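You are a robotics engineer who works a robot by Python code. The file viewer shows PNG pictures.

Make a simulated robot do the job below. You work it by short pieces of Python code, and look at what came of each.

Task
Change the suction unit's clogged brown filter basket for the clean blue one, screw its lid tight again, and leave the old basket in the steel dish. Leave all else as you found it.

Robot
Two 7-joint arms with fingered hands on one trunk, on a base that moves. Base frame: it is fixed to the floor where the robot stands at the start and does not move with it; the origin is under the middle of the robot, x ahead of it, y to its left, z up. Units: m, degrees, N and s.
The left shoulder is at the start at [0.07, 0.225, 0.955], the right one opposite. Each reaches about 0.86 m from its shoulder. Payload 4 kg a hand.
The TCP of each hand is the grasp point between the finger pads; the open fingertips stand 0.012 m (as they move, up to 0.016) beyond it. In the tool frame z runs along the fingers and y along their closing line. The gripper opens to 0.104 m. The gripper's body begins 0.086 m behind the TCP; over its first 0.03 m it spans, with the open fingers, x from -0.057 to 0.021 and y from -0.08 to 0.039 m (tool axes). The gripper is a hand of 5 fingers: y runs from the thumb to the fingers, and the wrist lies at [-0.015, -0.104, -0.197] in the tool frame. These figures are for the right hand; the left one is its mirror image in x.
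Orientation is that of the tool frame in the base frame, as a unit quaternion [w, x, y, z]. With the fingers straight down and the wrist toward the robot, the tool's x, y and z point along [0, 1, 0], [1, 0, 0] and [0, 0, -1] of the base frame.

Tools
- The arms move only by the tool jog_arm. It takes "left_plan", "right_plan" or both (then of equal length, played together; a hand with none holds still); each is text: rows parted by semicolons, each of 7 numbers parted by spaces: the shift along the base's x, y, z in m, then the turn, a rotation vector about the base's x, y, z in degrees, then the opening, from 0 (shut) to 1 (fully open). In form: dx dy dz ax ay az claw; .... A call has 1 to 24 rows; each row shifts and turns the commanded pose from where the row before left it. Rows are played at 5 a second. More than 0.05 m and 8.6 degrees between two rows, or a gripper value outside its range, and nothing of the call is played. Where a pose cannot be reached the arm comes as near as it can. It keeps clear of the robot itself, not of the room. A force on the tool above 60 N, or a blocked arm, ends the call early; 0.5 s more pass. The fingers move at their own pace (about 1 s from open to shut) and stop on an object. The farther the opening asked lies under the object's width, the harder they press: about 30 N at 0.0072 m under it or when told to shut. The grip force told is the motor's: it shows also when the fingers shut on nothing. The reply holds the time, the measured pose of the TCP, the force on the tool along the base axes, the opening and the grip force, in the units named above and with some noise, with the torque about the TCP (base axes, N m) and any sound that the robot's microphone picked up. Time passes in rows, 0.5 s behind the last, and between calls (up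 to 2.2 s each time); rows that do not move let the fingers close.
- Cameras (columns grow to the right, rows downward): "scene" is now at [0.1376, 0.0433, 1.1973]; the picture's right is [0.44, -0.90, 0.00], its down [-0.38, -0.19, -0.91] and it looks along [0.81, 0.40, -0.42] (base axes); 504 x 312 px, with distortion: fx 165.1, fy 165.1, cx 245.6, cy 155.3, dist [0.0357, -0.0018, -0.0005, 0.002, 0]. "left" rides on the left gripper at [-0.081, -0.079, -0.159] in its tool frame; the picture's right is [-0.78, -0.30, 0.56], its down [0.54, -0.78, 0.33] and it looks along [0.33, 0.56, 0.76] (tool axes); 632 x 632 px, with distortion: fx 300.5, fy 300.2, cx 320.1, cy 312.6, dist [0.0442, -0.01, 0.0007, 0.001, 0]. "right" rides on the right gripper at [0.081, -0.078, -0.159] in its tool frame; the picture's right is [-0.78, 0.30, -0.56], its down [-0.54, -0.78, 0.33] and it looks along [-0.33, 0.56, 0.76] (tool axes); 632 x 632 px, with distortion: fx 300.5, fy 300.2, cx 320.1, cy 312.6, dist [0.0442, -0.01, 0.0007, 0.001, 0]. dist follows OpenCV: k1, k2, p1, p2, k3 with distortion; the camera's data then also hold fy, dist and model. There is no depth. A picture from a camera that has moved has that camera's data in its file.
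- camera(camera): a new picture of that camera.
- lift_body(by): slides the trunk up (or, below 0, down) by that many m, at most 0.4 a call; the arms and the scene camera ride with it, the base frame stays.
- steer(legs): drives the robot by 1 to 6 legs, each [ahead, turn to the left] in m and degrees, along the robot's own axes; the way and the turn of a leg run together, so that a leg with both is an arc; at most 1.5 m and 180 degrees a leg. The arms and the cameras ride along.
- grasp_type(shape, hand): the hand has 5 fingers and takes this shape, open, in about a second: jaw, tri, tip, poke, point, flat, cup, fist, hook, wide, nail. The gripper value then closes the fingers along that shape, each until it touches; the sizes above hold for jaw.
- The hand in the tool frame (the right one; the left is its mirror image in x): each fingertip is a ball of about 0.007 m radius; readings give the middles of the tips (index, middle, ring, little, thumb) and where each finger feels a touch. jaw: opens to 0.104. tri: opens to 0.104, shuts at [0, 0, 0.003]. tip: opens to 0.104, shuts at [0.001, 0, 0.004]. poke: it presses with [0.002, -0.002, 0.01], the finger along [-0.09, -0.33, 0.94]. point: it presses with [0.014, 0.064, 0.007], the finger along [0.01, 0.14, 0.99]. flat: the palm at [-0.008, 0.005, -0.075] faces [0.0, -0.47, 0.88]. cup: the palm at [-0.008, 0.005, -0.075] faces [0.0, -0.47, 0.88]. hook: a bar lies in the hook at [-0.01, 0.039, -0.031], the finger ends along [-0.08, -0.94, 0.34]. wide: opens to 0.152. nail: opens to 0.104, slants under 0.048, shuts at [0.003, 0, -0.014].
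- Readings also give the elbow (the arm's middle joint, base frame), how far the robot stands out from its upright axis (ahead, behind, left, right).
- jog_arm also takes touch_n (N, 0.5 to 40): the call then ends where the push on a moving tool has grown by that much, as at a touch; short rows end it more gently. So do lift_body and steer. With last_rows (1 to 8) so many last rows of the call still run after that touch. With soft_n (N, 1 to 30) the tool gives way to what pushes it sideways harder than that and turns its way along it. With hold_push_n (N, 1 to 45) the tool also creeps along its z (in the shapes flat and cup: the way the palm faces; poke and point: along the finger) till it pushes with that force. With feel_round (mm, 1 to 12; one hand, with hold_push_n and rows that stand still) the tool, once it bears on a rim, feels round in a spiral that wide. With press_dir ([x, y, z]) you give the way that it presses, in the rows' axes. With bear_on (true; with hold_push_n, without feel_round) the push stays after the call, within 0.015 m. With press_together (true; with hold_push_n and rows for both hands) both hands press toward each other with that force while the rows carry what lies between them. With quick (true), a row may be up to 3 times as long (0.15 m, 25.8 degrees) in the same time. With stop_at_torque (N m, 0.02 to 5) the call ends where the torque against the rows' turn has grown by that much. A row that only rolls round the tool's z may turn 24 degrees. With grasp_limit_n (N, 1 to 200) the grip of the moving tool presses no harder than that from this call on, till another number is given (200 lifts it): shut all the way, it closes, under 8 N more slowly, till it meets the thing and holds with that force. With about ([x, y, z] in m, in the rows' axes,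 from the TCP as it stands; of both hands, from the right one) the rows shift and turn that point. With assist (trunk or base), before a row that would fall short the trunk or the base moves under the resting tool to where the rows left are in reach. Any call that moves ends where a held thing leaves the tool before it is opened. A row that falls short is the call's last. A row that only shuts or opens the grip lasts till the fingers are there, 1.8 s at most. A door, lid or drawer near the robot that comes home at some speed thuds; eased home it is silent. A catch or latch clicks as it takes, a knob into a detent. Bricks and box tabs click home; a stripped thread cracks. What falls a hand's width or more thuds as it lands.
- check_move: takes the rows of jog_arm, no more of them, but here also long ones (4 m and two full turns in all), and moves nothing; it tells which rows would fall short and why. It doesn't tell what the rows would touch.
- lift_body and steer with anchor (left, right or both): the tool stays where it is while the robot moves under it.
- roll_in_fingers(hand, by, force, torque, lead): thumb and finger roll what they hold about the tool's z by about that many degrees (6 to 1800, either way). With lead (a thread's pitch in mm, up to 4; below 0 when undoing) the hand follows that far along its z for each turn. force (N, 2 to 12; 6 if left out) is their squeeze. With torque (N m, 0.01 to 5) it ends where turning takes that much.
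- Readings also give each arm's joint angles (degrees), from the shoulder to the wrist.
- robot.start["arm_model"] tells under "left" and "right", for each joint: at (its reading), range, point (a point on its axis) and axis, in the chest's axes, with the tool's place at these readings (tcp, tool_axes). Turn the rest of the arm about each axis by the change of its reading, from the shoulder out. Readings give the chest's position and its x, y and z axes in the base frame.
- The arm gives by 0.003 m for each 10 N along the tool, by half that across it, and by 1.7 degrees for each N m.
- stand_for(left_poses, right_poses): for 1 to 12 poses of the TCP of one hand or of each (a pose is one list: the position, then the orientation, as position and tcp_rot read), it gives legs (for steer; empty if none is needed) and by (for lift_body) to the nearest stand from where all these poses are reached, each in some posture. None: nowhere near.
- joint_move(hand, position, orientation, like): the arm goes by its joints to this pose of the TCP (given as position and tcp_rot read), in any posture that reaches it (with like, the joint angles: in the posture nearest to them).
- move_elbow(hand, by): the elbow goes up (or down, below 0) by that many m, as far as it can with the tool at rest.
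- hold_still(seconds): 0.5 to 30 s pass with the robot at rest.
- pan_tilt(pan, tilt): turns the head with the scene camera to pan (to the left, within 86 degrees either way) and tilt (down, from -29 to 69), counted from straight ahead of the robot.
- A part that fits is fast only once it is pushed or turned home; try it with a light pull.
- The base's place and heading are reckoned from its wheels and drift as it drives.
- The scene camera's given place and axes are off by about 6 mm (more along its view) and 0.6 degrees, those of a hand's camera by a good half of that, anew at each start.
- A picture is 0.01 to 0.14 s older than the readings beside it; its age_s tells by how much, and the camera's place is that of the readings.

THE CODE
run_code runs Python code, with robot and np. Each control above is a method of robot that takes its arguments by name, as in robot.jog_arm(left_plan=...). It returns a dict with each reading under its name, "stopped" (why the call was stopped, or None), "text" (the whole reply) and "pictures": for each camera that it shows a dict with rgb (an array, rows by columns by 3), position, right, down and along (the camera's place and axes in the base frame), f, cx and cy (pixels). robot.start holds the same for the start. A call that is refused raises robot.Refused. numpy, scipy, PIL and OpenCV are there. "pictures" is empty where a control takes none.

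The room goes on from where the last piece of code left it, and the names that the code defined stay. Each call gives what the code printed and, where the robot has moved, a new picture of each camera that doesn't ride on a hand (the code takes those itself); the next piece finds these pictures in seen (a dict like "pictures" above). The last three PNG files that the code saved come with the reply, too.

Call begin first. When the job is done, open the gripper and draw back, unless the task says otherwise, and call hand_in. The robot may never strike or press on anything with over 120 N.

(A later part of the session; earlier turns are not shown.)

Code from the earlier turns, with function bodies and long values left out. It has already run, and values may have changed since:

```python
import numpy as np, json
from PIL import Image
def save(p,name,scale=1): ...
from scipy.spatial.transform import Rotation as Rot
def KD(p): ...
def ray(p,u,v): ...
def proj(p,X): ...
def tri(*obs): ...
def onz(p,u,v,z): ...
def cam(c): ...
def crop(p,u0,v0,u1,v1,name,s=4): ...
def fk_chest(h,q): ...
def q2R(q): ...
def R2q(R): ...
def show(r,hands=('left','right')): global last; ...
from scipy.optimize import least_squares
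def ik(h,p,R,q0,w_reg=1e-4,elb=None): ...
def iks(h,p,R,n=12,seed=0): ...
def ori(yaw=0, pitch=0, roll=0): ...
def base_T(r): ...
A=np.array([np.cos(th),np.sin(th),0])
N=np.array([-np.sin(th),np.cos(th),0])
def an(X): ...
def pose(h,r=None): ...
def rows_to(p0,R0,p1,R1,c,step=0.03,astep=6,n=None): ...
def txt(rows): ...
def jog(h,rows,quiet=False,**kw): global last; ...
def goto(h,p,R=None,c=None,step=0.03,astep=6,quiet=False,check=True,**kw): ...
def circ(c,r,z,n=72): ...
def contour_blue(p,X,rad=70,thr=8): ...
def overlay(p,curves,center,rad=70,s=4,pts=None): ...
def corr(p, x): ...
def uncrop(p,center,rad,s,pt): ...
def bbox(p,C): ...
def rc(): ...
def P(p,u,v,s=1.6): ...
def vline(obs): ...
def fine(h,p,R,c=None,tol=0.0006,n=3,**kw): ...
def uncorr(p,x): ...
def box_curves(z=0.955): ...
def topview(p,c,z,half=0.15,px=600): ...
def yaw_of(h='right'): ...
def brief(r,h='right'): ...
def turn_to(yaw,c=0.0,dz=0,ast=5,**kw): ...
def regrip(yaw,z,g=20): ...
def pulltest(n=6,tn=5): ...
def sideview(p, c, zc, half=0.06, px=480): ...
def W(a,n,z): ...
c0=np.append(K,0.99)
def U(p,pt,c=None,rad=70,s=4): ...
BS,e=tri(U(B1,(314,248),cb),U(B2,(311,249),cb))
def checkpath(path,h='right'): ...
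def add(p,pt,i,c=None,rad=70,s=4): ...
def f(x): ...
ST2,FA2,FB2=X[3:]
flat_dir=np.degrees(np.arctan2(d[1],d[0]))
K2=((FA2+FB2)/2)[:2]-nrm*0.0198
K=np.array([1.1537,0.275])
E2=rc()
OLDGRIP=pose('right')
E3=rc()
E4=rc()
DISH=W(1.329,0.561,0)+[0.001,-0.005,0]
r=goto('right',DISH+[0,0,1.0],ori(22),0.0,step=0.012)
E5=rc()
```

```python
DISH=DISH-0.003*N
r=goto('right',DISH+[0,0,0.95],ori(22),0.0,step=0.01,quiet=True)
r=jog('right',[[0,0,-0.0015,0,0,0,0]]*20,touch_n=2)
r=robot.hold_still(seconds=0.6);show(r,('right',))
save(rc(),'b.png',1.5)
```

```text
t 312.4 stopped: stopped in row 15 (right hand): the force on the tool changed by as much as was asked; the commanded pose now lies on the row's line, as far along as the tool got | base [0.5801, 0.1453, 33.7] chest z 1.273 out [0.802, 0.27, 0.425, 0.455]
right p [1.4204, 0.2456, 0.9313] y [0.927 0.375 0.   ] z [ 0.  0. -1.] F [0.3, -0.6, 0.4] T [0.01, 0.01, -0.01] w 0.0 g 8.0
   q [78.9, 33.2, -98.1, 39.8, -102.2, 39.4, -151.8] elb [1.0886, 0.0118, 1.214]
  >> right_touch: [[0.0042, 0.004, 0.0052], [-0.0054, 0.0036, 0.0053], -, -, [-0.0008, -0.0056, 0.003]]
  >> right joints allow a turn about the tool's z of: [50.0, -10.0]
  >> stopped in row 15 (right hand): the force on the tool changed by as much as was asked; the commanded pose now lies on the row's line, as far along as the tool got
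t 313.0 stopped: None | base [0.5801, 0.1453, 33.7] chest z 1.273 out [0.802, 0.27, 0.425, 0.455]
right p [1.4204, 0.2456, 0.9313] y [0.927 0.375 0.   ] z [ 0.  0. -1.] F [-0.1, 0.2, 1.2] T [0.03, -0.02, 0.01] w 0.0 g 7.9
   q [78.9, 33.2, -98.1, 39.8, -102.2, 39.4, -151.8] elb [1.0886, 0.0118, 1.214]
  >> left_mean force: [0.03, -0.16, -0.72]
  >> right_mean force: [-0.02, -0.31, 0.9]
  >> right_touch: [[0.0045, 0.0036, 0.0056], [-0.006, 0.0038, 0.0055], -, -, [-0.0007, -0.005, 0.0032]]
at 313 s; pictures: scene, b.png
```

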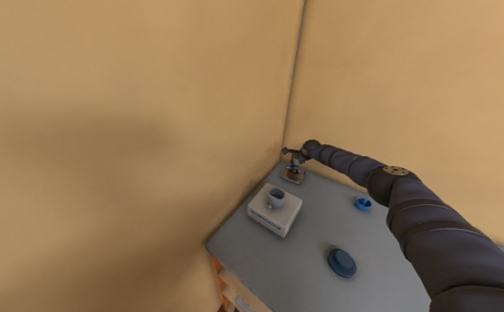

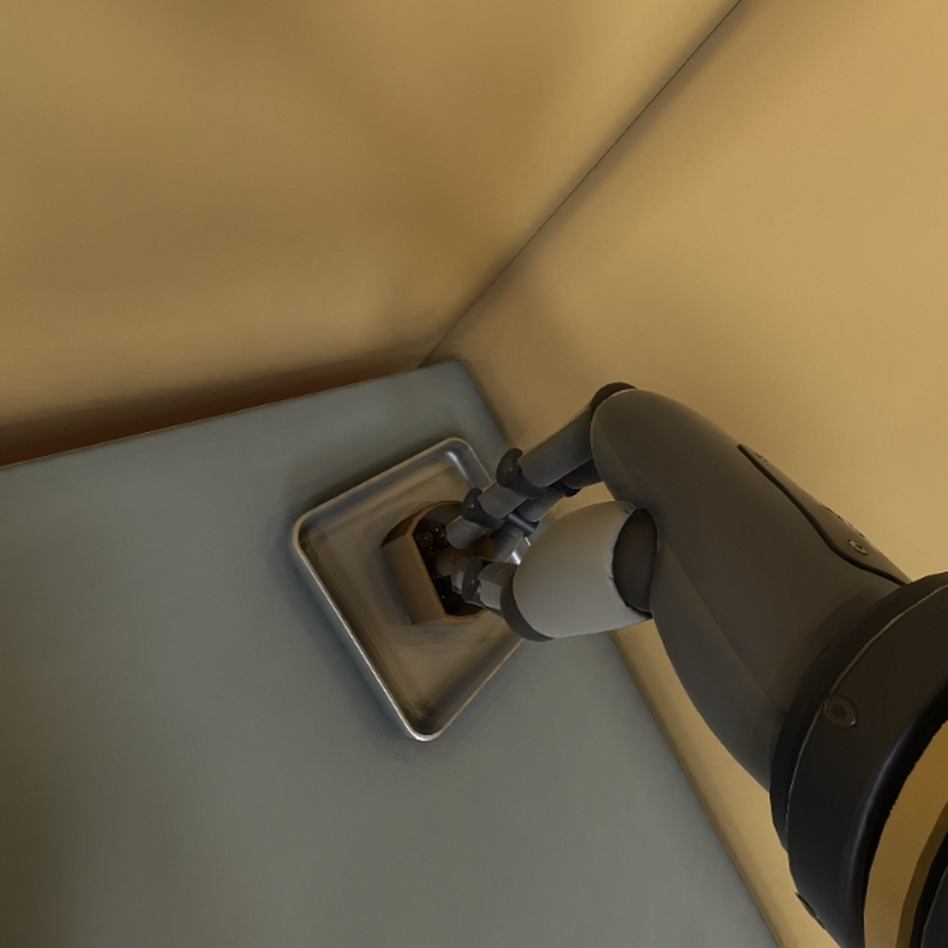

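```python
r=jog('right',[[0,0,0,0,0,0,0.12],[0,0,0,0,0,0,0.25],[0,0,0,0,0,0,0.25]],quiet=True)
r=jog('right',[[0,0,0.01,0,0,0,0.25]]*7,quiet=True)
F1=rc();save(F1,'a.png',1.5)
r=goto('right',W(1.25,0.40,1.08),ori(15),0.5,quiet=True)
r=goto('right',W(1.28,0.24,1.0),ori(-10),0.5);last=robot.hold_still(seconds=0.5)
B3=rc()
BS2=BS+[0.001,-0.005,0]
for y0 in [-70,-55]:
    checkpath([(np.append(BS2[:2],1.0),ori(y0)),(np.append(BS2[:2],0.925),ori(y0)),(np.append(BS2[:2],1.08),ori(y0)),(W(1.15,0.35,1.08),ori(y0+70)),(np.append(K,1.08),ori(y0+139.5)),(np.append(K,1.015),ori(y0+139.5))])
save(B3,'b.png',1.5)
```

```text
t 320.7 stopped: None | base [0.5801, 0.1453, 33.7] chest z 1.2731 out [0.546, 0.27, 0.425, 0.623]
right p [1.3023, -0.0524, 0.9996] y [ 0.986 -0.168  0.   ] z [ 0.  0. -1.] F [-0.1, -0.9, 0.3] T [0.04, 0.01, -0.02] w 0.0512 g 0.1
   q [88.3, 86.8, -101.7, 100.2, -128.2, 60.0, -109.2] elb [0.9782, -0.2569, 1.2673]
  >> right joints allow a turn about the tool's z of: [150.0, -40.0]
every row is in reach
right hand would fall short: row 5, 6 (row 5: joint 7 at its end (1 is at the shoulder); short by 0.034 m and 13.0 degrees; another posture of the arm reaches the last pose; with assist the robot looks for a place from which the rows are in reach)
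at 321 s; pictures: scene, a.png, b.png
```

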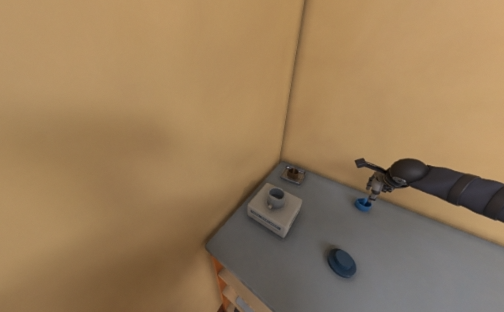

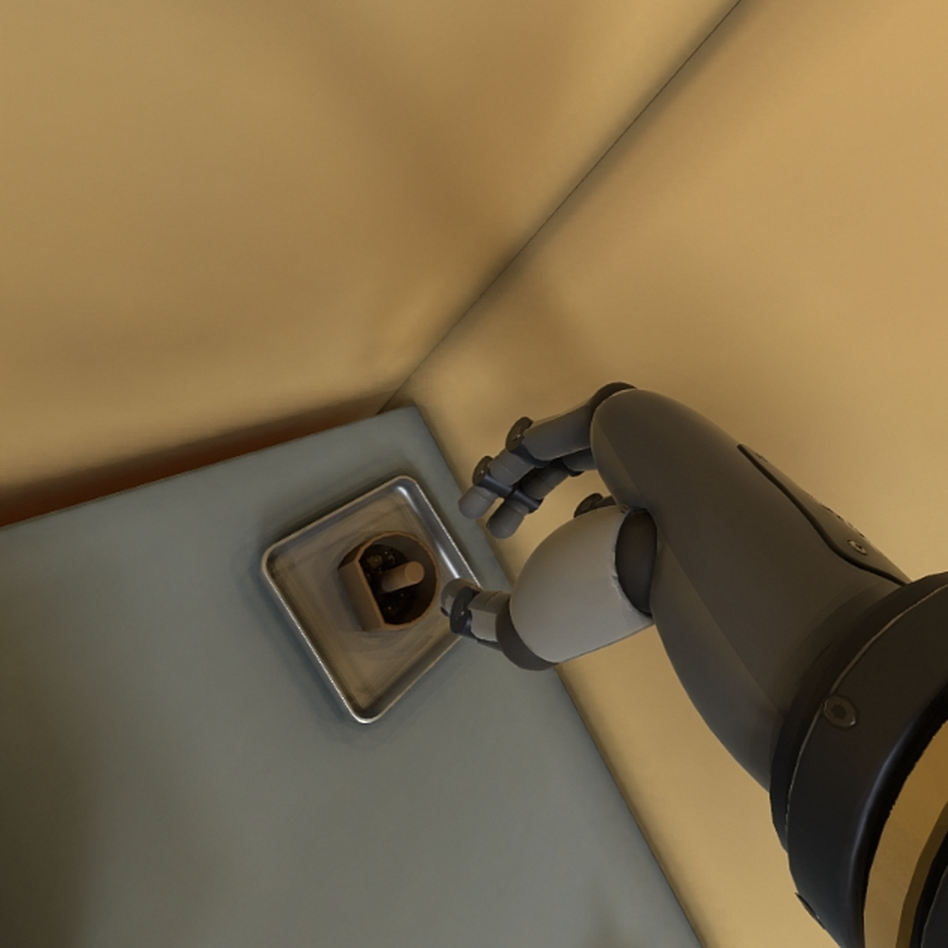

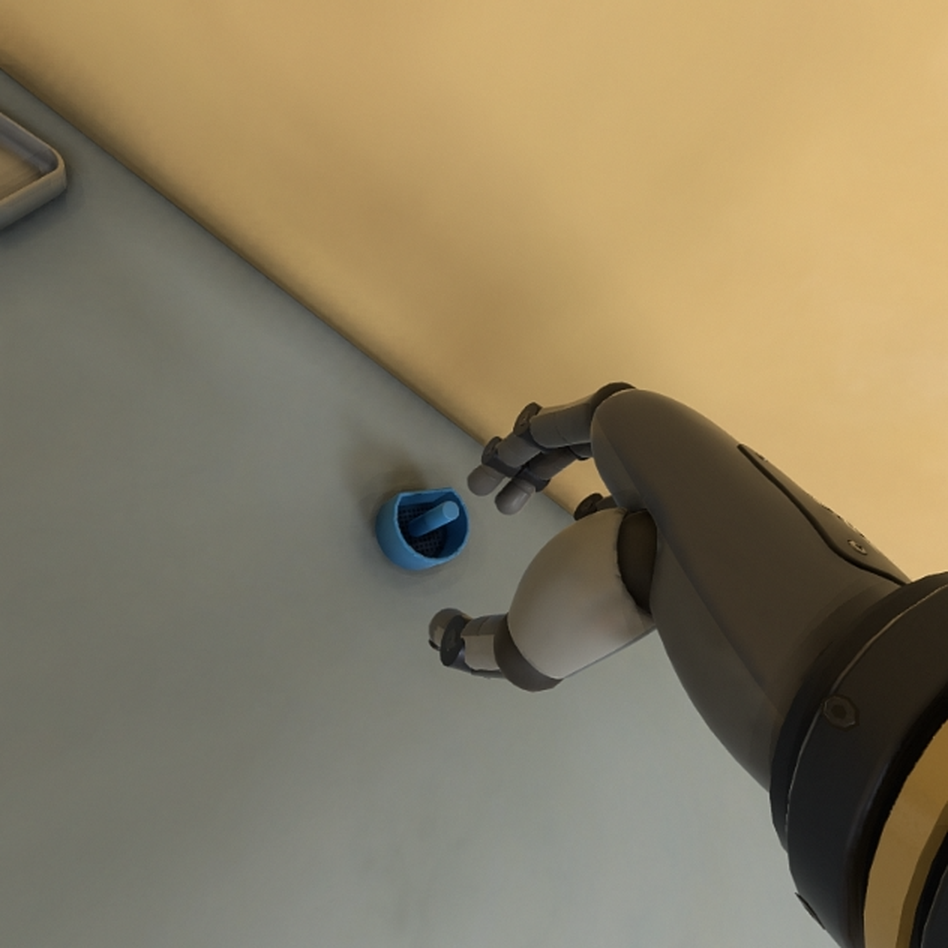

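```python
checkpath([(np.append(BS2[:2],1.0),ori(-76)),(np.append(BS2[:2],0.925),ori(-76)),(np.append(BS2[:2],1.08),ori(-76)),(W(1.15,0.35,1.08),ori(-5)),(np.append(K,1.08),ori(68)),(np.append(K,1.015),ori(68))])
r=goto('right',np.append(BS2[:2],0.98)-0.015*A,ori(-40),0.4,quiet=True);last=robot.hold_still(seconds=0.5)
B4=rc()
r=goto('right',np.append(BS2[:2],0.965),ori(-76),0.4,touch_n=8);last=robot.hold_still(seconds=0.5)
B5=rc()
cb=np.append(BS2[:2],0.91)
Image.fromarray(np.hstack([overlay(p,[],cb,56,5) for p in [B3,B4,B5]])).save('a.png')
```

```text
every row is in reach
t 325.2 stopped: None | base [0.5801, 0.1453, 33.7] chest z 1.2753 out [0.597, 0.27, 0.421, 0.662]
right p [1.3526, -0.0651, 0.9651] y [ 0.242 -0.97  -0.01 ] z [-0.003  0.01  -1.   ] F [-0.4, -0.3, -0.4] T [0.0, 0.01, -0.01] w 0.0423 g 0.1
   q [84.3, 60.4, -102.6, 65.1, -118.0, 89.7, -60.8] elb [1.0662, -0.1377, 1.2537]
  >> right joints allow a turn about the tool's z of: [40.0, -100.0]
at 326 s; pictures: scene, a.png
```

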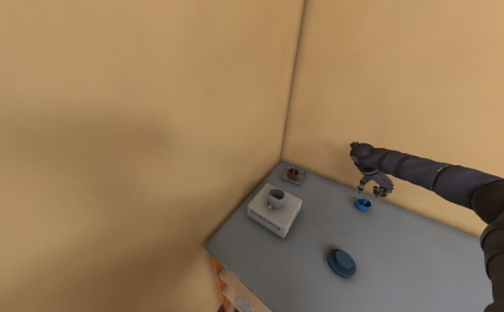

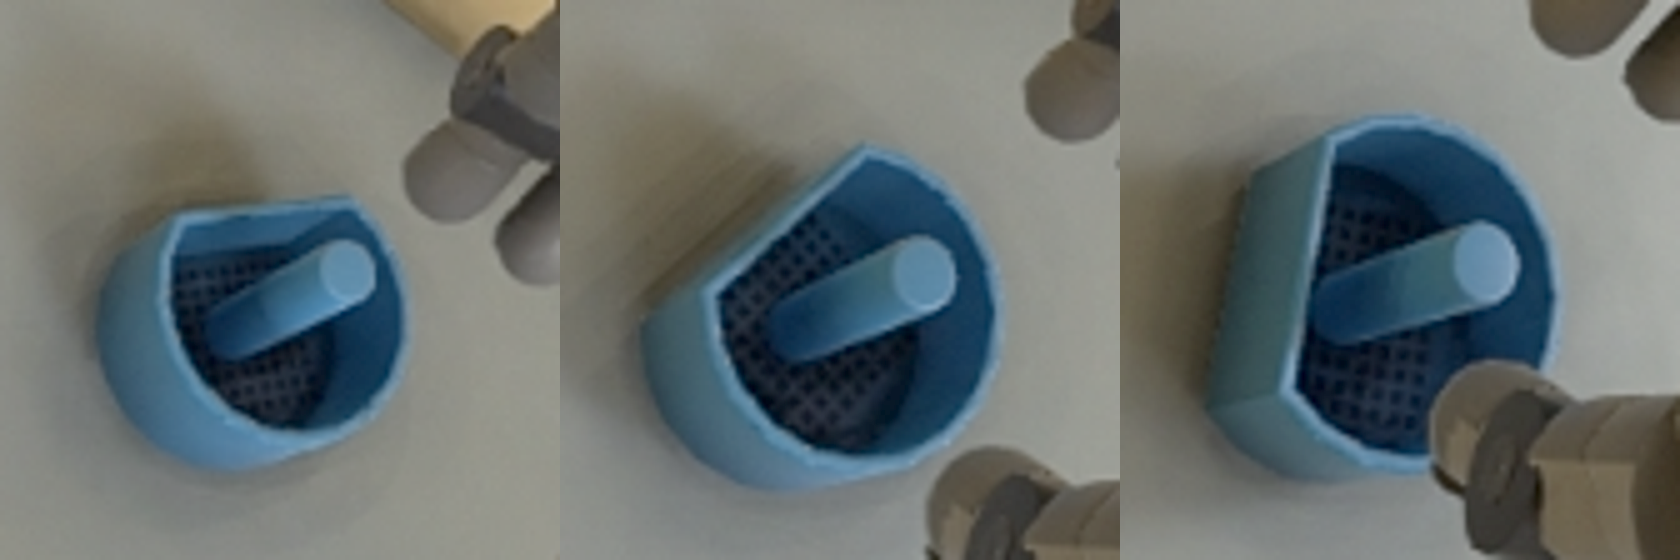

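```python
def UB(p,pt): return U(p,pt,cb,56,5)
BS3,e=tri(UB(B3,(348,269)),UB(B4,(362,272)),UB(B5,(366,261)));print('stem',BS3,e)
Ba,e=tri(UB(B3,(173,213)),UB(B4,(143,290)),UB(B5,(160,392)));print(Ba,e)
Bb,e=tri(UB(B3,(354,197)),UB(B4,(305,142)),UB(B5,(207,135)));print(Bb,e)
d=Bb-Ba;bd=np.degrees(np.arctan2(d[1],d[0]));print(bd,np.linalg.norm(d),'needed turn',flat_dir-bd)
print('flat dist',np.cross(d[:2]/np.linalg.norm(d[:2]),(BS3-Ba)[:2]))
print('bottom corner',tri(UB(B4,(83,325)),UB(B5,(89,410))))
```

```text
stem [ 1.3491 -0.0684  0.9305] [0.0003, 0.0006, 0.0003]
[ 1.3562 -0.0418  0.9091] [0.0009, 0.001, 0.0004]
[ 1.3752 -0.0765  0.909 ] [0.0001, 0.0005, 0.0006]
-61.369053742774774 0.03960042196105155 needed turn 138.20935101511697
flat dist -0.018968948024780545
bottom corner (array([ 1.3558, -0.0431,  0.8788]), [0.0006, 0.0006])
at 326 s; pictures: none, as the robot has not moved
```

```python
fine('right',np.append(BS3[:2],0.945),ori(-76),0.3,n=2)
r=goto('right',np.append(BS3[:2],0.9275),ori(-76),0.3,step=0.004,touch_n=3,check=False)
B6=rc()
r=jog('right',[[0,0,0,0,0,0,0.0]],grasp_limit_n=7,quiet=True)
r=robot.hold_still(seconds=0.6);show(r,('right',));print(r['right_fingertips'])
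B7=rc();BLUEGRIP=pose('right')
Image.fromarray(np.hstack([overlay(p,[circ(BS3,0.006,BS3[2],12),np.array([Ba,Bb])],cb,80,5) for p in [B6,B7]])).save('a.png')
```

```text
t 327.0 stopped: None | base [0.5801, 0.1453, 33.7] chest z 1.2753 out [0.595, 0.27, 0.422, 0.658]
right p [1.3502, -0.0668, 0.9455] y [ 0.244 -0.97   0.   ] z [ 0.002  0.    -1.   ] F [-0.2, 0.4, 1.0] T [-0.03, 0.01, 0.02] w 0.0315 g 0.1
   q [82.0, 59.8, -103.0, 64.6, -118.5, 87.7, -59.3] elb [1.0659, -0.1322, 1.2475]
  >> right joints allow a turn about the tool's z of: [40.0, -100.0]
t 328.4 stopped: None | base [0.5801, 0.1453, 33.7] chest z 1.2753 out [0.595, 0.27, 0.421, 0.659]
right p [1.348, -0.0706, 0.9292] y [ 0.242 -0.97   0.003] z [-0.005 -0.005 -1.   ] F [0.3, -0.1, -0.4] T [0.02, -0.01, 0.03] w 0.0314 g 0.1
   q [80.1, 58.9, -103.2, 63.0, -118.2, 86.1, -59.1] elb [1.0669, -0.1278, 1.2406]
  >> right joints allow a turn about the tool's z of: [40.0, -90.0]
t 331.5 stopped: None | base [0.5801, 0.1453, 33.7] chest z 1.2753 out [0.595, 0.27, 0.422, 0.646]
right p [1.3476, -0.0694, 0.9292] y [ 0.242 -0.97   0.003] z [-0.005 -0.005 -1.   ] F [-0.8, 0.1, 1.4] T [0.0, -0.02, -0.02] w 0.0031 g 5.3
   q [80.0, 58.8, -103.2, 62.9, -118.2, 86.1, -59.1] elb [1.0691, -0.1285, 1.2371]
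  >> left_mean force: [0.1, 0.3, -0.03]
  >> right_mean force: [-0.03, -0.2, 1.5]
  >> right_touch: [[0.0048, 0.005, 0.004], [-0.0044, 0.0041, 0.0039], -, -, [0.0006, -0.0058, 0.003]]
[[0.0087, 0.009, 0.0038], [-0.0083, 0.0055, 0.0034], [-0.0255, -0.0067, -0.0633], [-0.0359, -0.0061, -0.0689], [0.001, -0.01, 0.0034]]
at 331 s; pictures: scene, a.png
```

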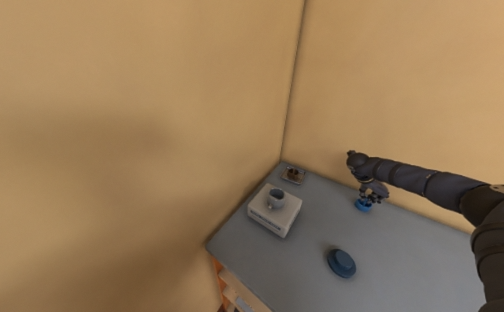

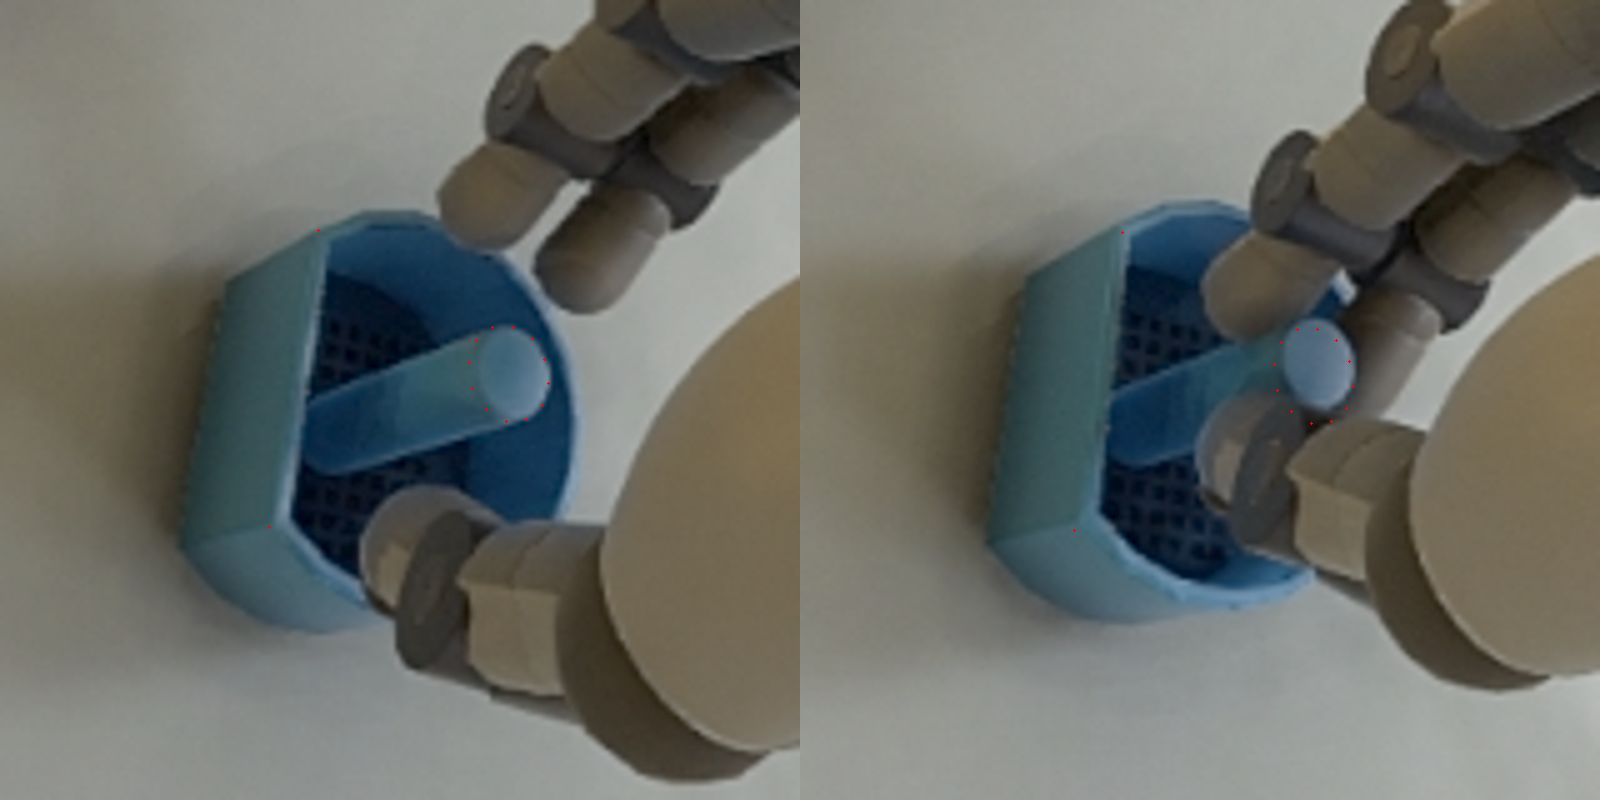

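```python
r=jog('right',[[0,0,0.005,0,0,0,0]]*6,quiet=True)
B8=rc();P8=pose('right')
r=goto('right',np.append(BS3[:2],1.0)-0.04*A,ori(-70),0.0,step=0.012,quiet=True)
r=goto('right',W(1.17,0.33,1.09),ori(-5),0.0,step=0.015,astep=5,quiet=True)
r=goto('right',np.append(K,1.09),ori(60),0.0,step=0.015,astep=5)
last=robot.hold_still(seconds=0.6)
B9=rc();P9=pose('right')
Image.fromarray(np.hstack([overlay(p,[],q[0]-[0,0,0.025],80,5) for p,q in [(B8,P8),(B9,P9)]])).save('a.png')
```

```text
t 341.2 stopped: None | base [0.5801, 0.1453, 33.7] chest z 1.2757 out [0.6, 0.27, 0.422, 0.569]
right p [1.1544, 0.2755, 1.0883] y [ 0.504  0.864 -0.001] z [-0.002  0.001 -1.   ] F [0.3, 0.8, -0.1] T [-0.04, -0.01, 0.0] w 0.0031 g 5.3
   q [98.6, 59.2, -98.9, 111.2, -104.9, 54.3, -148.0] elb [1.0695, -0.1314, 1.299]
  >> right_touch: [[0.0055, 0.0053, 0.0045], [-0.0046, 0.0037, 0.0034], -, -, [0.0011, -0.0045, 0.0038]]
  >> right joints allow a turn about the tool's z of: [340.0, -10.0]
at 342 s; pictures: scene, a.png
```

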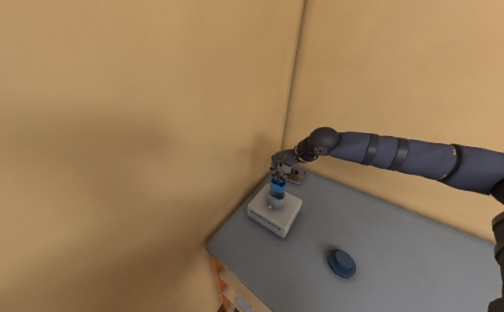

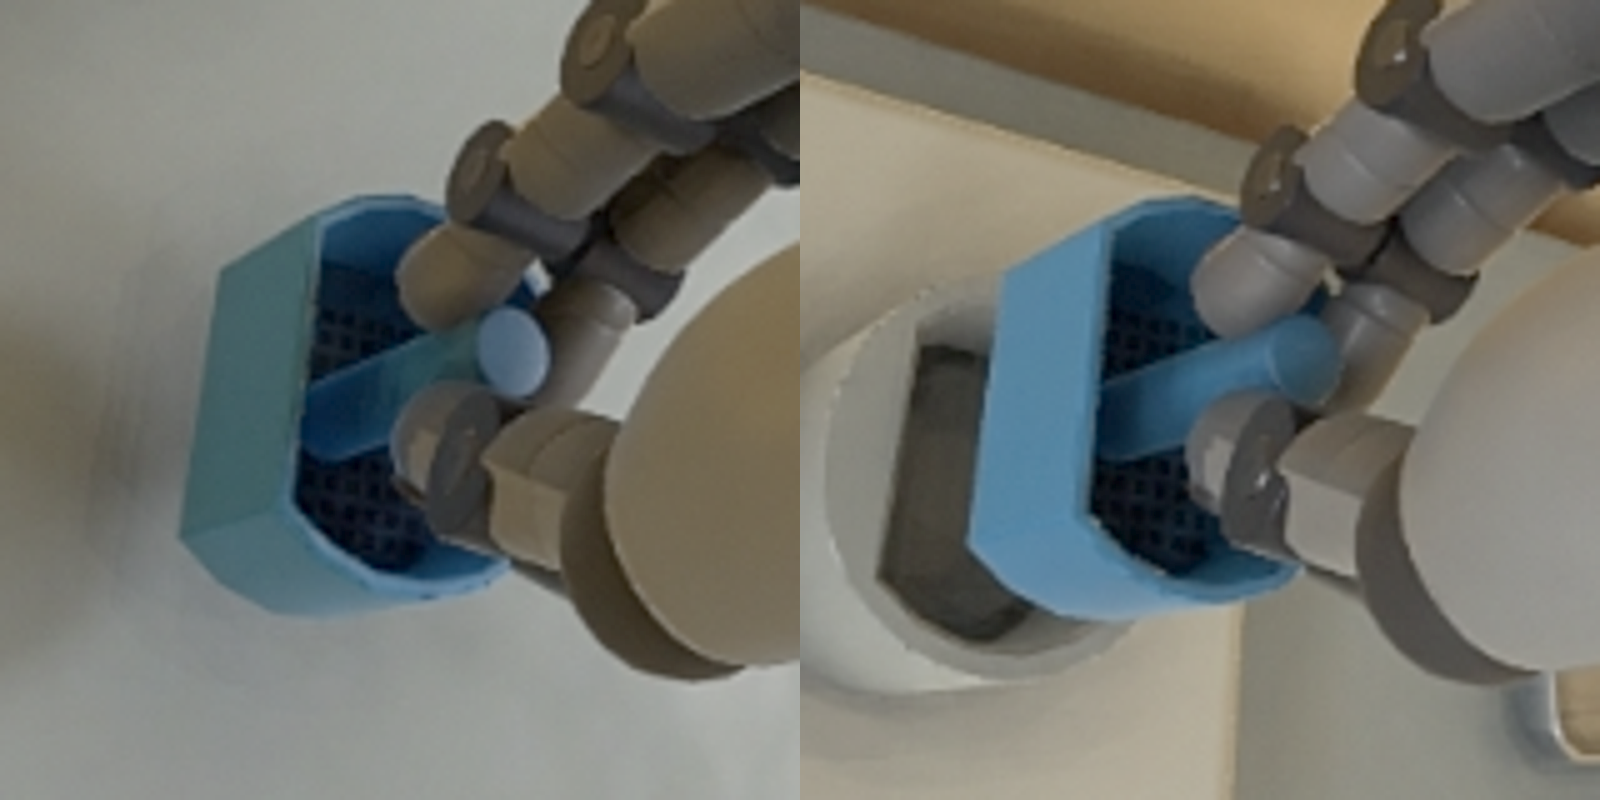

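```python
MOD=np.array([[0.019,-0.0198,0.030],[0.019,0.0198,0.030],[0.019,-0.0198,0],[0.019,0.0198,0],[0,0,0.0517]])
def fitbasket(p,center,pts,x0,rad=80,s=5,stem_prior=None,mod=None):
    mod=MOD if mod is None else mod
    uv=np.array([uncrop(p,center,rad,s,q) for q in pts])
    def T(x): return Rot.from_rotvec([x[3],x[4],0]).as_matrix()@Rot.from_euler('z',x[5]).as_matrix()
    def f(x):
        X=mod@T(x).T+x[:3];e=[((proj(p,X)-uv)/0.5).ravel()]
        e.append([(X[4,2]-stem_prior)/0.0007])
        e.append(x[3:5]/0.05)
        return np.concatenate(e)
    so=least_squares(f,x0,x_scale=0.001);x=so.x
    print('bottom',x[:3],'tilt',np.degrees(x[3:5]),'flat normal %.1f'%np.degrees(x[5]),'stem',T(x)@mod[4]+x[:3],'res',(so.fun[:10]*.5).round(1))
    return x[:3],T(x)
b6=fitbasket(B6,cb,[(321,229),(275,527),(227,284),(180,545),(511,372)],[*BS3[:2],0.879,0,0,0.5],stem_prior=0.9305)
b8=fitbasket(B8,P8[0]-[0,0,0.025],[(316,215),(285,505),(221,270),(181,538),(514,352)],[*BS3[:2],0.91,0,0,0.5],stem_prior=P8[0][2]+0.0013)
b9=fitbasket(B9,P9[0]-[0,0,0.025],[(309,218),(280,510),(207,272),(170,542),(505,359)],[*K,1.04,0,0,2.9],stem_prior=P9[0][2]+0.0013)
for b,Pq in [(b8,P8),(b9,P9)]:
    print('in tool',Pq[1].T@(b[0]-Pq[0]),Pq[1].T@b[1][:,2],Pq[1].T@b[1][:,0])
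ca=onz(*U(B9,(117,318),P9[0]-[0,0,0.025],80,5),1.0036);cb_=onz(*U(B9,(77,580),P9[0]-[0,0,0.025],80,5),1.0036)
d=ca-cb_;print(ca,cb_,FA2,FB2,np.degrees(np.arctan2(d[1],d[0]))+90)
```

```text
bottom [ 1.3485 -0.0698  0.8783] tilt [-0.7017  0.1573] flat normal 29.4 stem [ 1.3486 -0.0691  0.93  ] res [-0.2 -0.1 -0.1 -0.2  0.3 -0.8 -0.1  1.   0.2  0. ]
bottom [ 1.3503 -0.071   0.9059] tilt [ 1.1764 -0.3   ] flat normal 30.8 stem [ 1.35   -0.0721  0.9576] res [ 0.3 -0.2 -0.5  0.7  0.  -0.1  0.   0.   0.2 -0.5]
bottom [1.1528 0.2776 1.037 ] tilt [0.1892 2.7208] flat normal 167.5 stem [1.1552 0.2774 1.0887] res [-0.1 -0.  -0.8  0.8  0.3 -0.1  0.  -0.1  0.8 -0.7]
in tool [0.0009 0.0015 0.0509] [-0.0165  0.0219 -0.9996] [ 0.9574 -0.288  -0.0221]
in tool [0.0026 0.0004 0.051 ] [-0.0422  0.0228 -0.9988] [ 0.9525 -0.3007 -0.0471]
[1.1373 0.3017 1.0036] [1.129  0.2605 1.0036] [1.1384 0.2995 1.0033] [1.1292 0.2599 1.004 ] 168.54386410102038
at 342 s; pictures: none, as the robot has not moved
```

```python
r=jog('right',[[0,0,-0.005,0,-0.5,0,0]]*4+[[0,0,-0.005,0,0,0,0]]*2,about=[0,0,-0.051],quiet=True)
last=robot.hold_still(seconds=0.6);show(last,('right',))
B10=rc();P10=pose('right')
Image.fromarray(np.hstack([overlay(B10,[],P10[0]-[0,0,0.025],80,5),topview(B10,K,1.0036,0.05,800)])).save('a.png')
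```

```text
t 344.0 stopped: None | base [0.5801, 0.1453, 33.7] chest z 1.2757 out [0.598, 0.27, 0.422, 0.569]
right p [1.1537, 0.2751, 1.0593] y [0.498 0.867 0.016] z [ 0.033 -0.001 -0.999] F [0.2, -0.5, -0.1] T [0.01, -0.01, -0.02] w 0.0031 g 4.7
   q [95.3, 59.2, -100.2, 112.4, -111.9, 51.6, -145.2] elb [1.0683, -0.132, 1.2896]
  >> left_mean force: [0.31, 0.28, -0.18]
  >> right_mean force: [0.47, -0.08, -0.01]
  >> right_touch: [[0.0052, 0.0053, 0.0044], [-0.0033, 0.0036, 0.0039], -, -, [0.0011, -0.0048, 0.0034]]
at 344 s; pictures: scene, a.png
```

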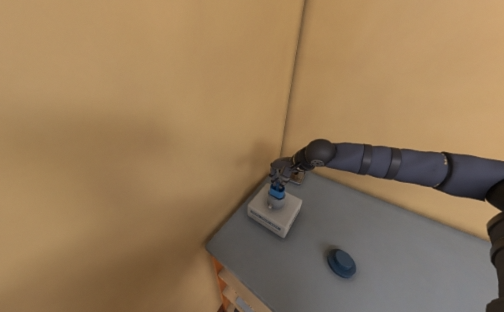

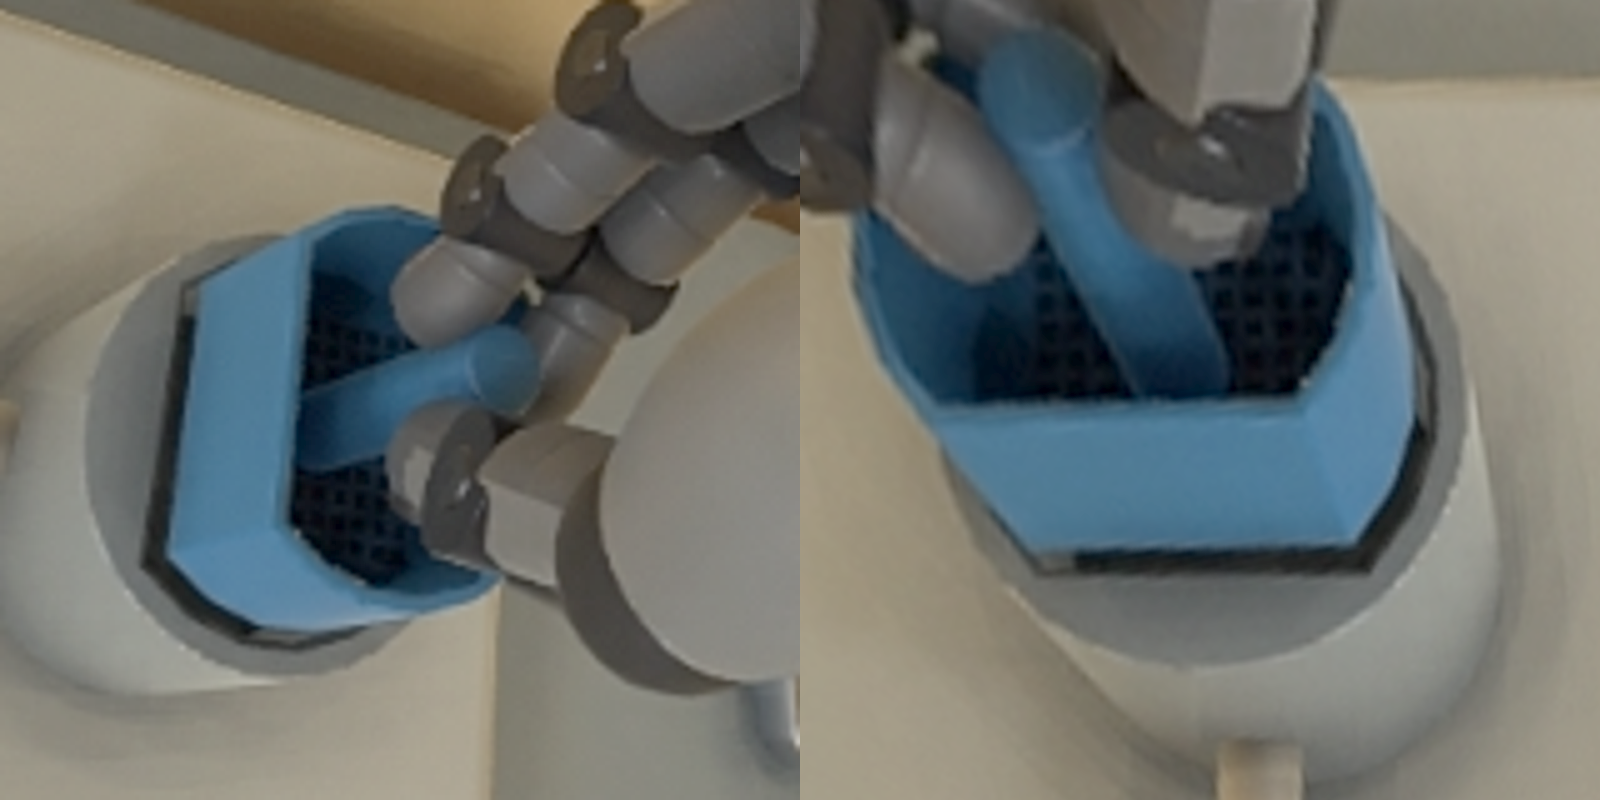

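```python
d=0.0005*N+0.0003*A
r=jog('right',[[d[0],d[1],-0.002,0,0,-1.8,0],[0,0,0,0,0,0,0]],about=[0,0,-0.051],quiet=True)
r=jog('right',[[0,0,-0.0015,0,0,0,0]]*10,touch_n=2.5)
B11=rc();P11=pose('right')
Image.fromarray(np.hstack([overlay(B11,[],P11[0]-[0,0,0.025],80,5),topview(B11,K,1.0036,0.05,800)])).save('a.png')
```

```text
t 346.3 stopped: stopped in row 6 (right hand): the force on the tool changed by as much as was asked; the commanded pose now lies on the row's line, as far along as the tool got | base [0.5801, 0.1453, 33.7] chest z 1.2757 out [0.598, 0.27, 0.422, 0.568]
right p [1.1526, 0.2754, 1.0515] y [0.522 0.853 0.014] z [ 0.032 -0.003 -0.999] F [0.0, -0.1, 0.5] T [0.0, -0.01, 0.0] w 0.0016 g 4.8
   q [94.4, 58.8, -100.4, 112.7, -114.4, 51.8, -142.0] elb [1.0705, -0.1283, 1.2877]
  >> right_touch: [[0.0048, 0.0054, 0.0032], [-0.0043, 0.0042, 0.0045], -, -, [0.0006, -0.0049, 0.0036]]
  >> right joints allow a turn about the tool's z of: [330.0, -10.0]
  >> stopped in row 6 (right hand): the force on the tool changed by as much as was asked; the commanded pose now lies on the row's line, as far along as the tool got
at 346 s; pictures: scene, a.png
```

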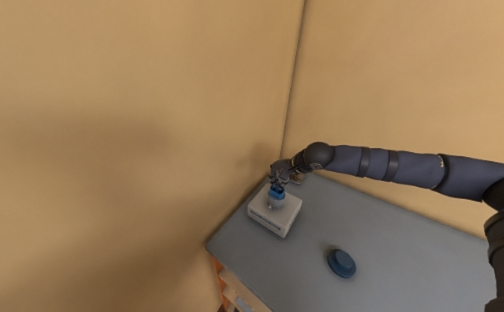

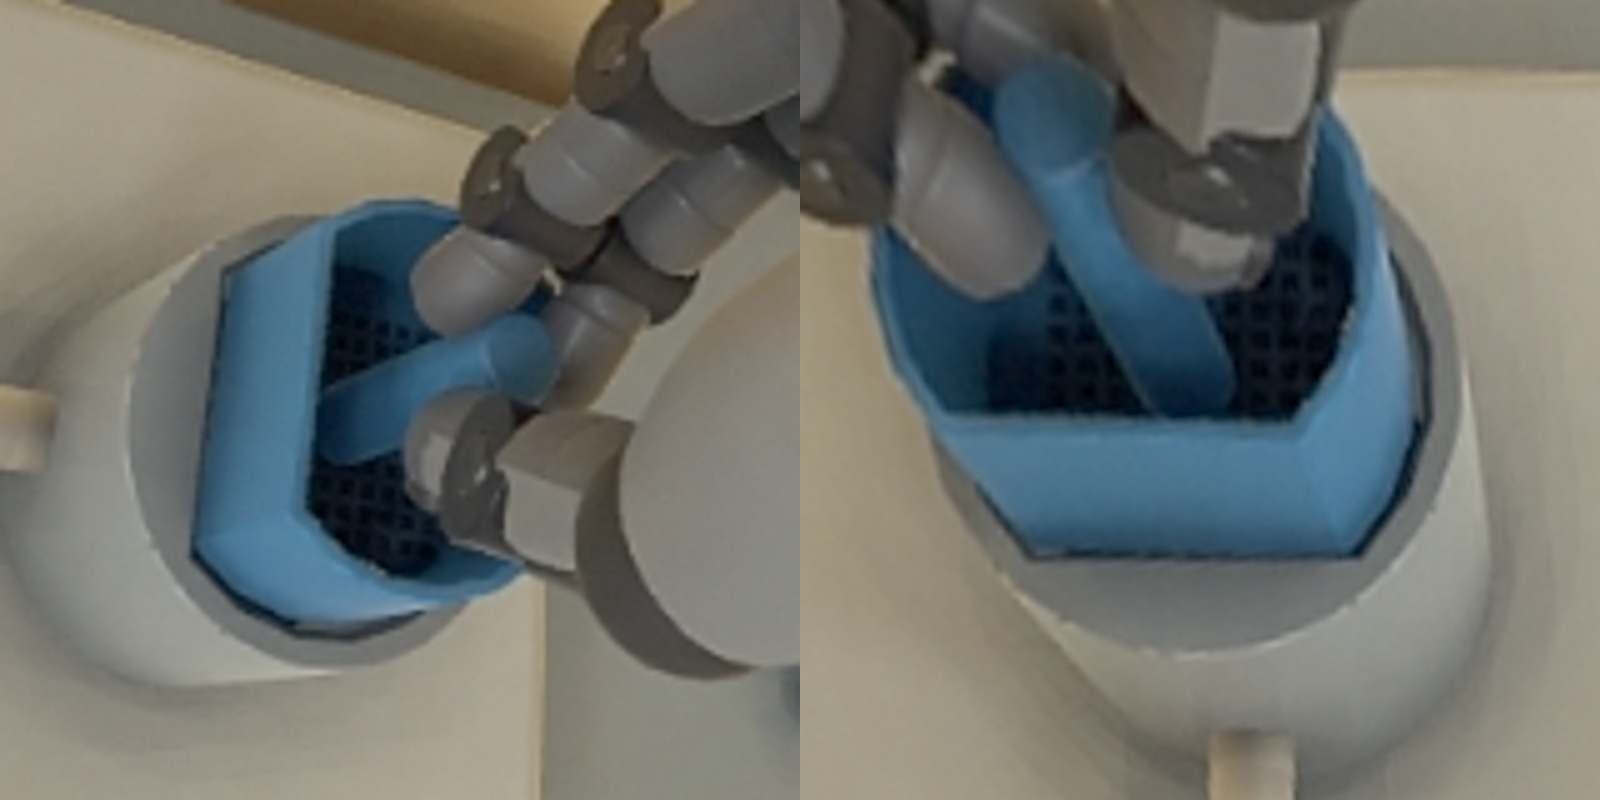

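```python
d=-0.0011*N-0.0003*A
r=jog('right',[[0,0,0.0015,0,0,0,0],[d[0],d[1],0,0,0,0,0],[0,0,0,0,0,0,0]],quiet=True)
r=jog('right',[[0,0,-0.0012,0,0,0,0]]*10,touch_n=2.5)
B11=rc();P11=pose('right')
Image.fromarray(np.hstack([overlay(B11,[],P11[0]-[0,0,0.025],80,5),topview(B11,K,1.0036,0.05,800)])).save('a.png')
```

```text
t 349.4 stopped: None | base [0.5801, 0.1453, 33.7] chest z 1.2757 out [0.597, 0.27, 0.422, 0.568]
right p [1.1532, 0.2751, 1.0421] y [0.522 0.853 0.014] z [ 0.032 -0.003 -0.999] F [0.6, 0.7, 0.7] T [-0.01, -0.02, -0.02] w 0.0016 g 4.8
   q [93.1, 58.8, -100.7, 112.6, -115.9, 50.9, -141.4] elb [1.0726, -0.126, 1.2818]
  >> right_touch: [[0.0059, 0.0048, 0.0037], [-0.0045, 0.003, 0.0053], -, -, [0.0007, -0.0046, 0.0036]]
  >> right joints allow a turn about the tool's z of: [330.0, -10.0]
at 349 s; pictures: scene, a.png
```

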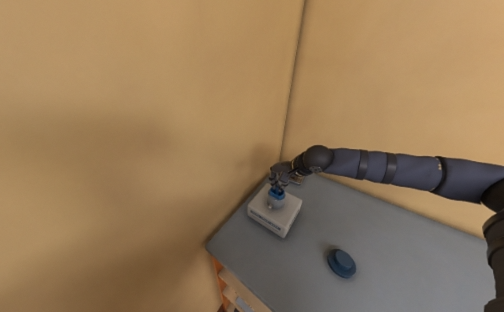

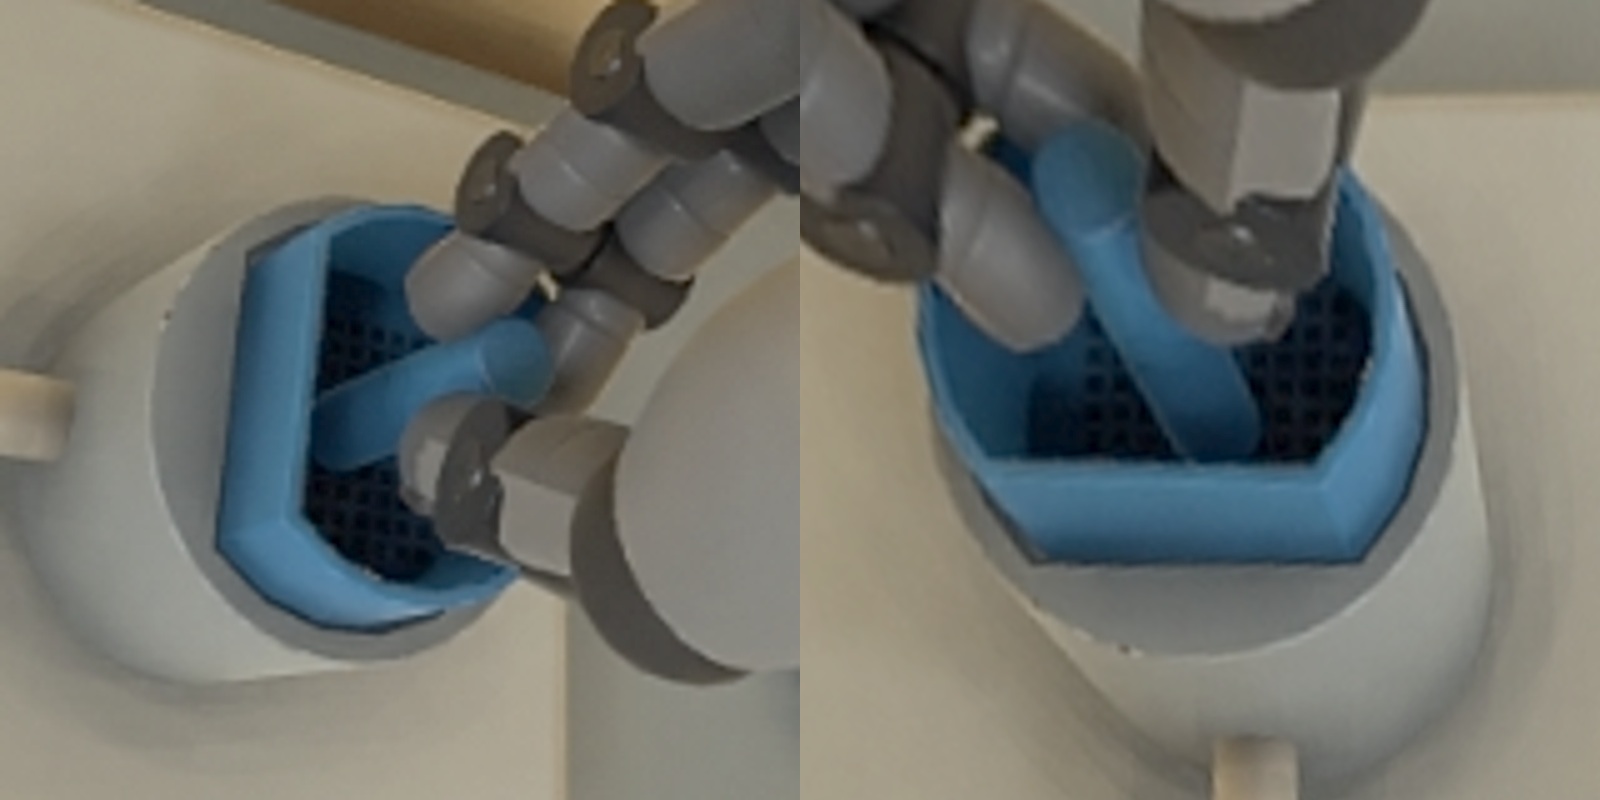

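```python
r=jog('right',[[0,0,-0.0015,0,0,0,0]]*21,touch_n=2.5)
last=robot.hold_still(seconds=0.6);print(last['right_mean force'])
B12=rc();P12=pose('right')
Image.fromarray(np.hstack([overlay(B12,[],P12[0]-[0,0,0.025],80,5),topview(B12,K,1.0036,0.05,800)])).save('a.png')
```

```text
t 353.6 stopped: stopped in row 18 (right hand): the force on the tool changed by as much as was asked; the commanded pose now lies on the row's line, as far along as the tool got | base [0.5801, 0.1453, 33.7] chest z 1.2757 out [0.597, 0.27, 0.422, 0.568]
right p [1.153, 0.2737, 1.0165] y [0.522 0.853 0.014] z [ 0.032 -0.003 -0.999] F [-0.3, -0.3, 0.5] T [-0.01, 0.01, 0.0] w 0.0015 g 5.4
   q [90.0, 58.5, -101.4, 112.0, -119.5, 48.6, -139.9] elb [1.0717, -0.1267, 1.2708]
  >> right_touch: [[0.0048, 0.0054, 0.004], [-0.0043, 0.0046, 0.0041], -, -, [0.0008, -0.005, 0.0035]]
  >> right joints allow a turn about the tool's z of: [330.0, -10.0]
  >> stopped in row 18 (right hand): the force on the tool changed by as much as was asked; the commanded pose now lies on the row's line, as far along as the tool got
[0.58, 0.1, 0.72]
at 354 s; pictures: scene, a.png
```

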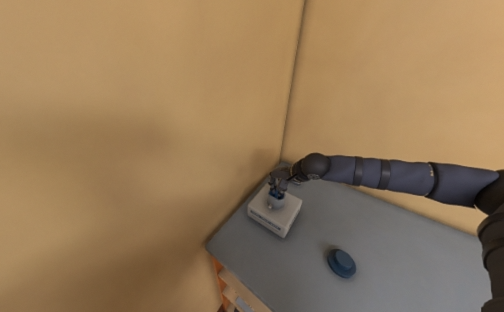

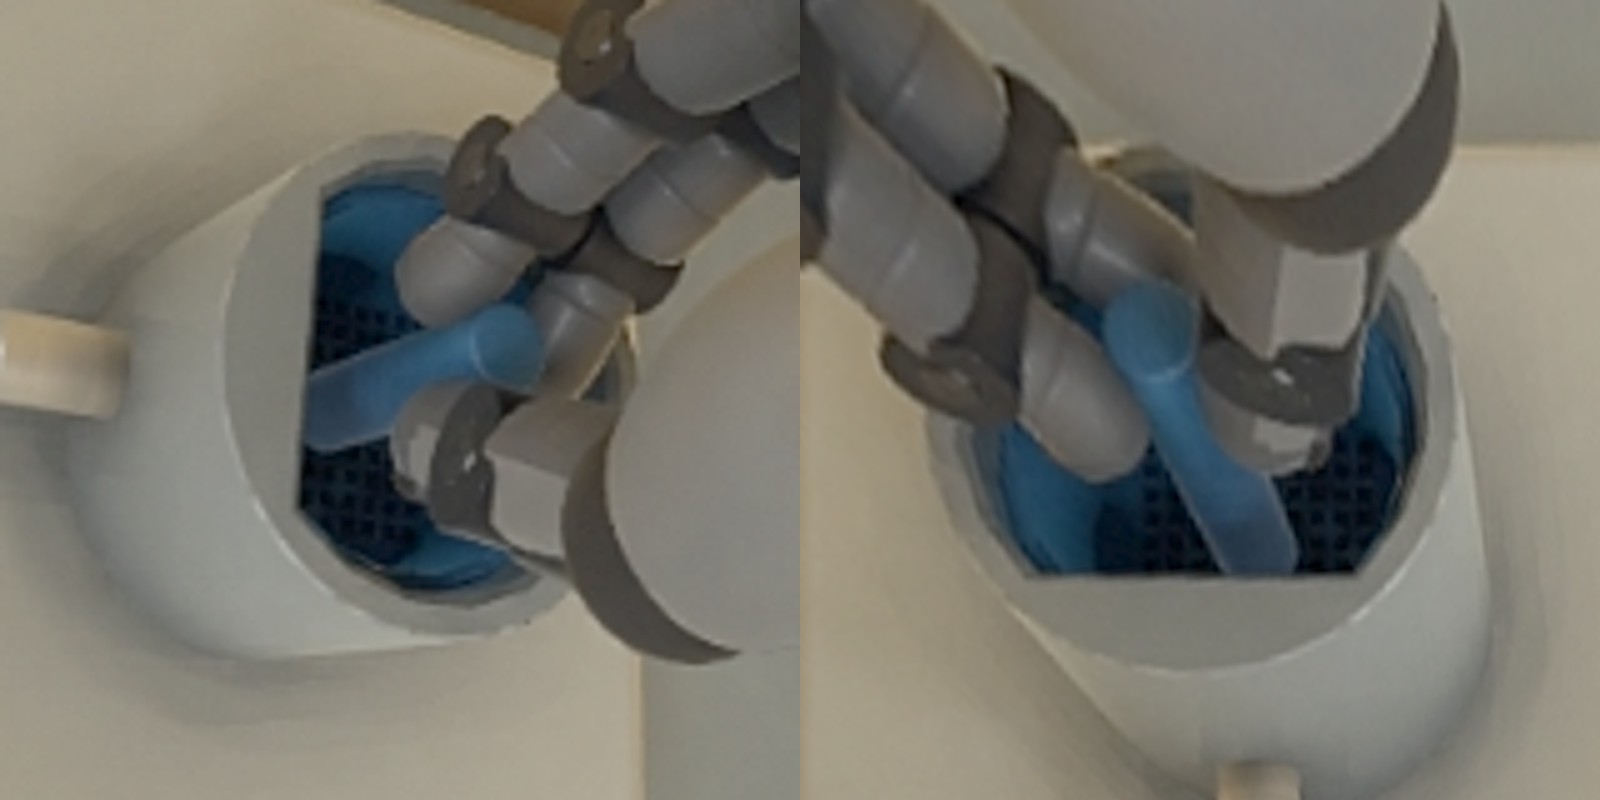

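```python
r=jog('right',[[0,0,0,0,0,0,0.1],[0,0,0,0,0,0,0.2],[0,0,0,0,0,0,0.2]],quiet=True)
r=jog('right',[[0,0,0.008,0,0,0,0.2]]*4,quiet=True)
r=goto('right',[1.1621,0.2793,1.0475],ori(65,0),1.0,quiet=True);last=robot.hold_still(seconds=0.5)
H2=rc()
r=goto('right',[1.1632,0.2788,1.05],ori(10,0),quiet=True);last=robot.hold_still(seconds=0.5)
H3=rc()
r=goto('right',[1.1291,0.2213,1.063],ori(35,10),quiet=True);last=robot.hold_still(seconds=0.5)
H1=rc()
Image.fromarray(np.hstack([overlay(p,[circ(ST2,0.006,ST2[2],12),circ(K2,0.028,1.0036,36)],c0,70,4) for p in [H1,H2,H3]])).save('a.png')
```

```text
at 364 s; pictures: scene, a.png
```

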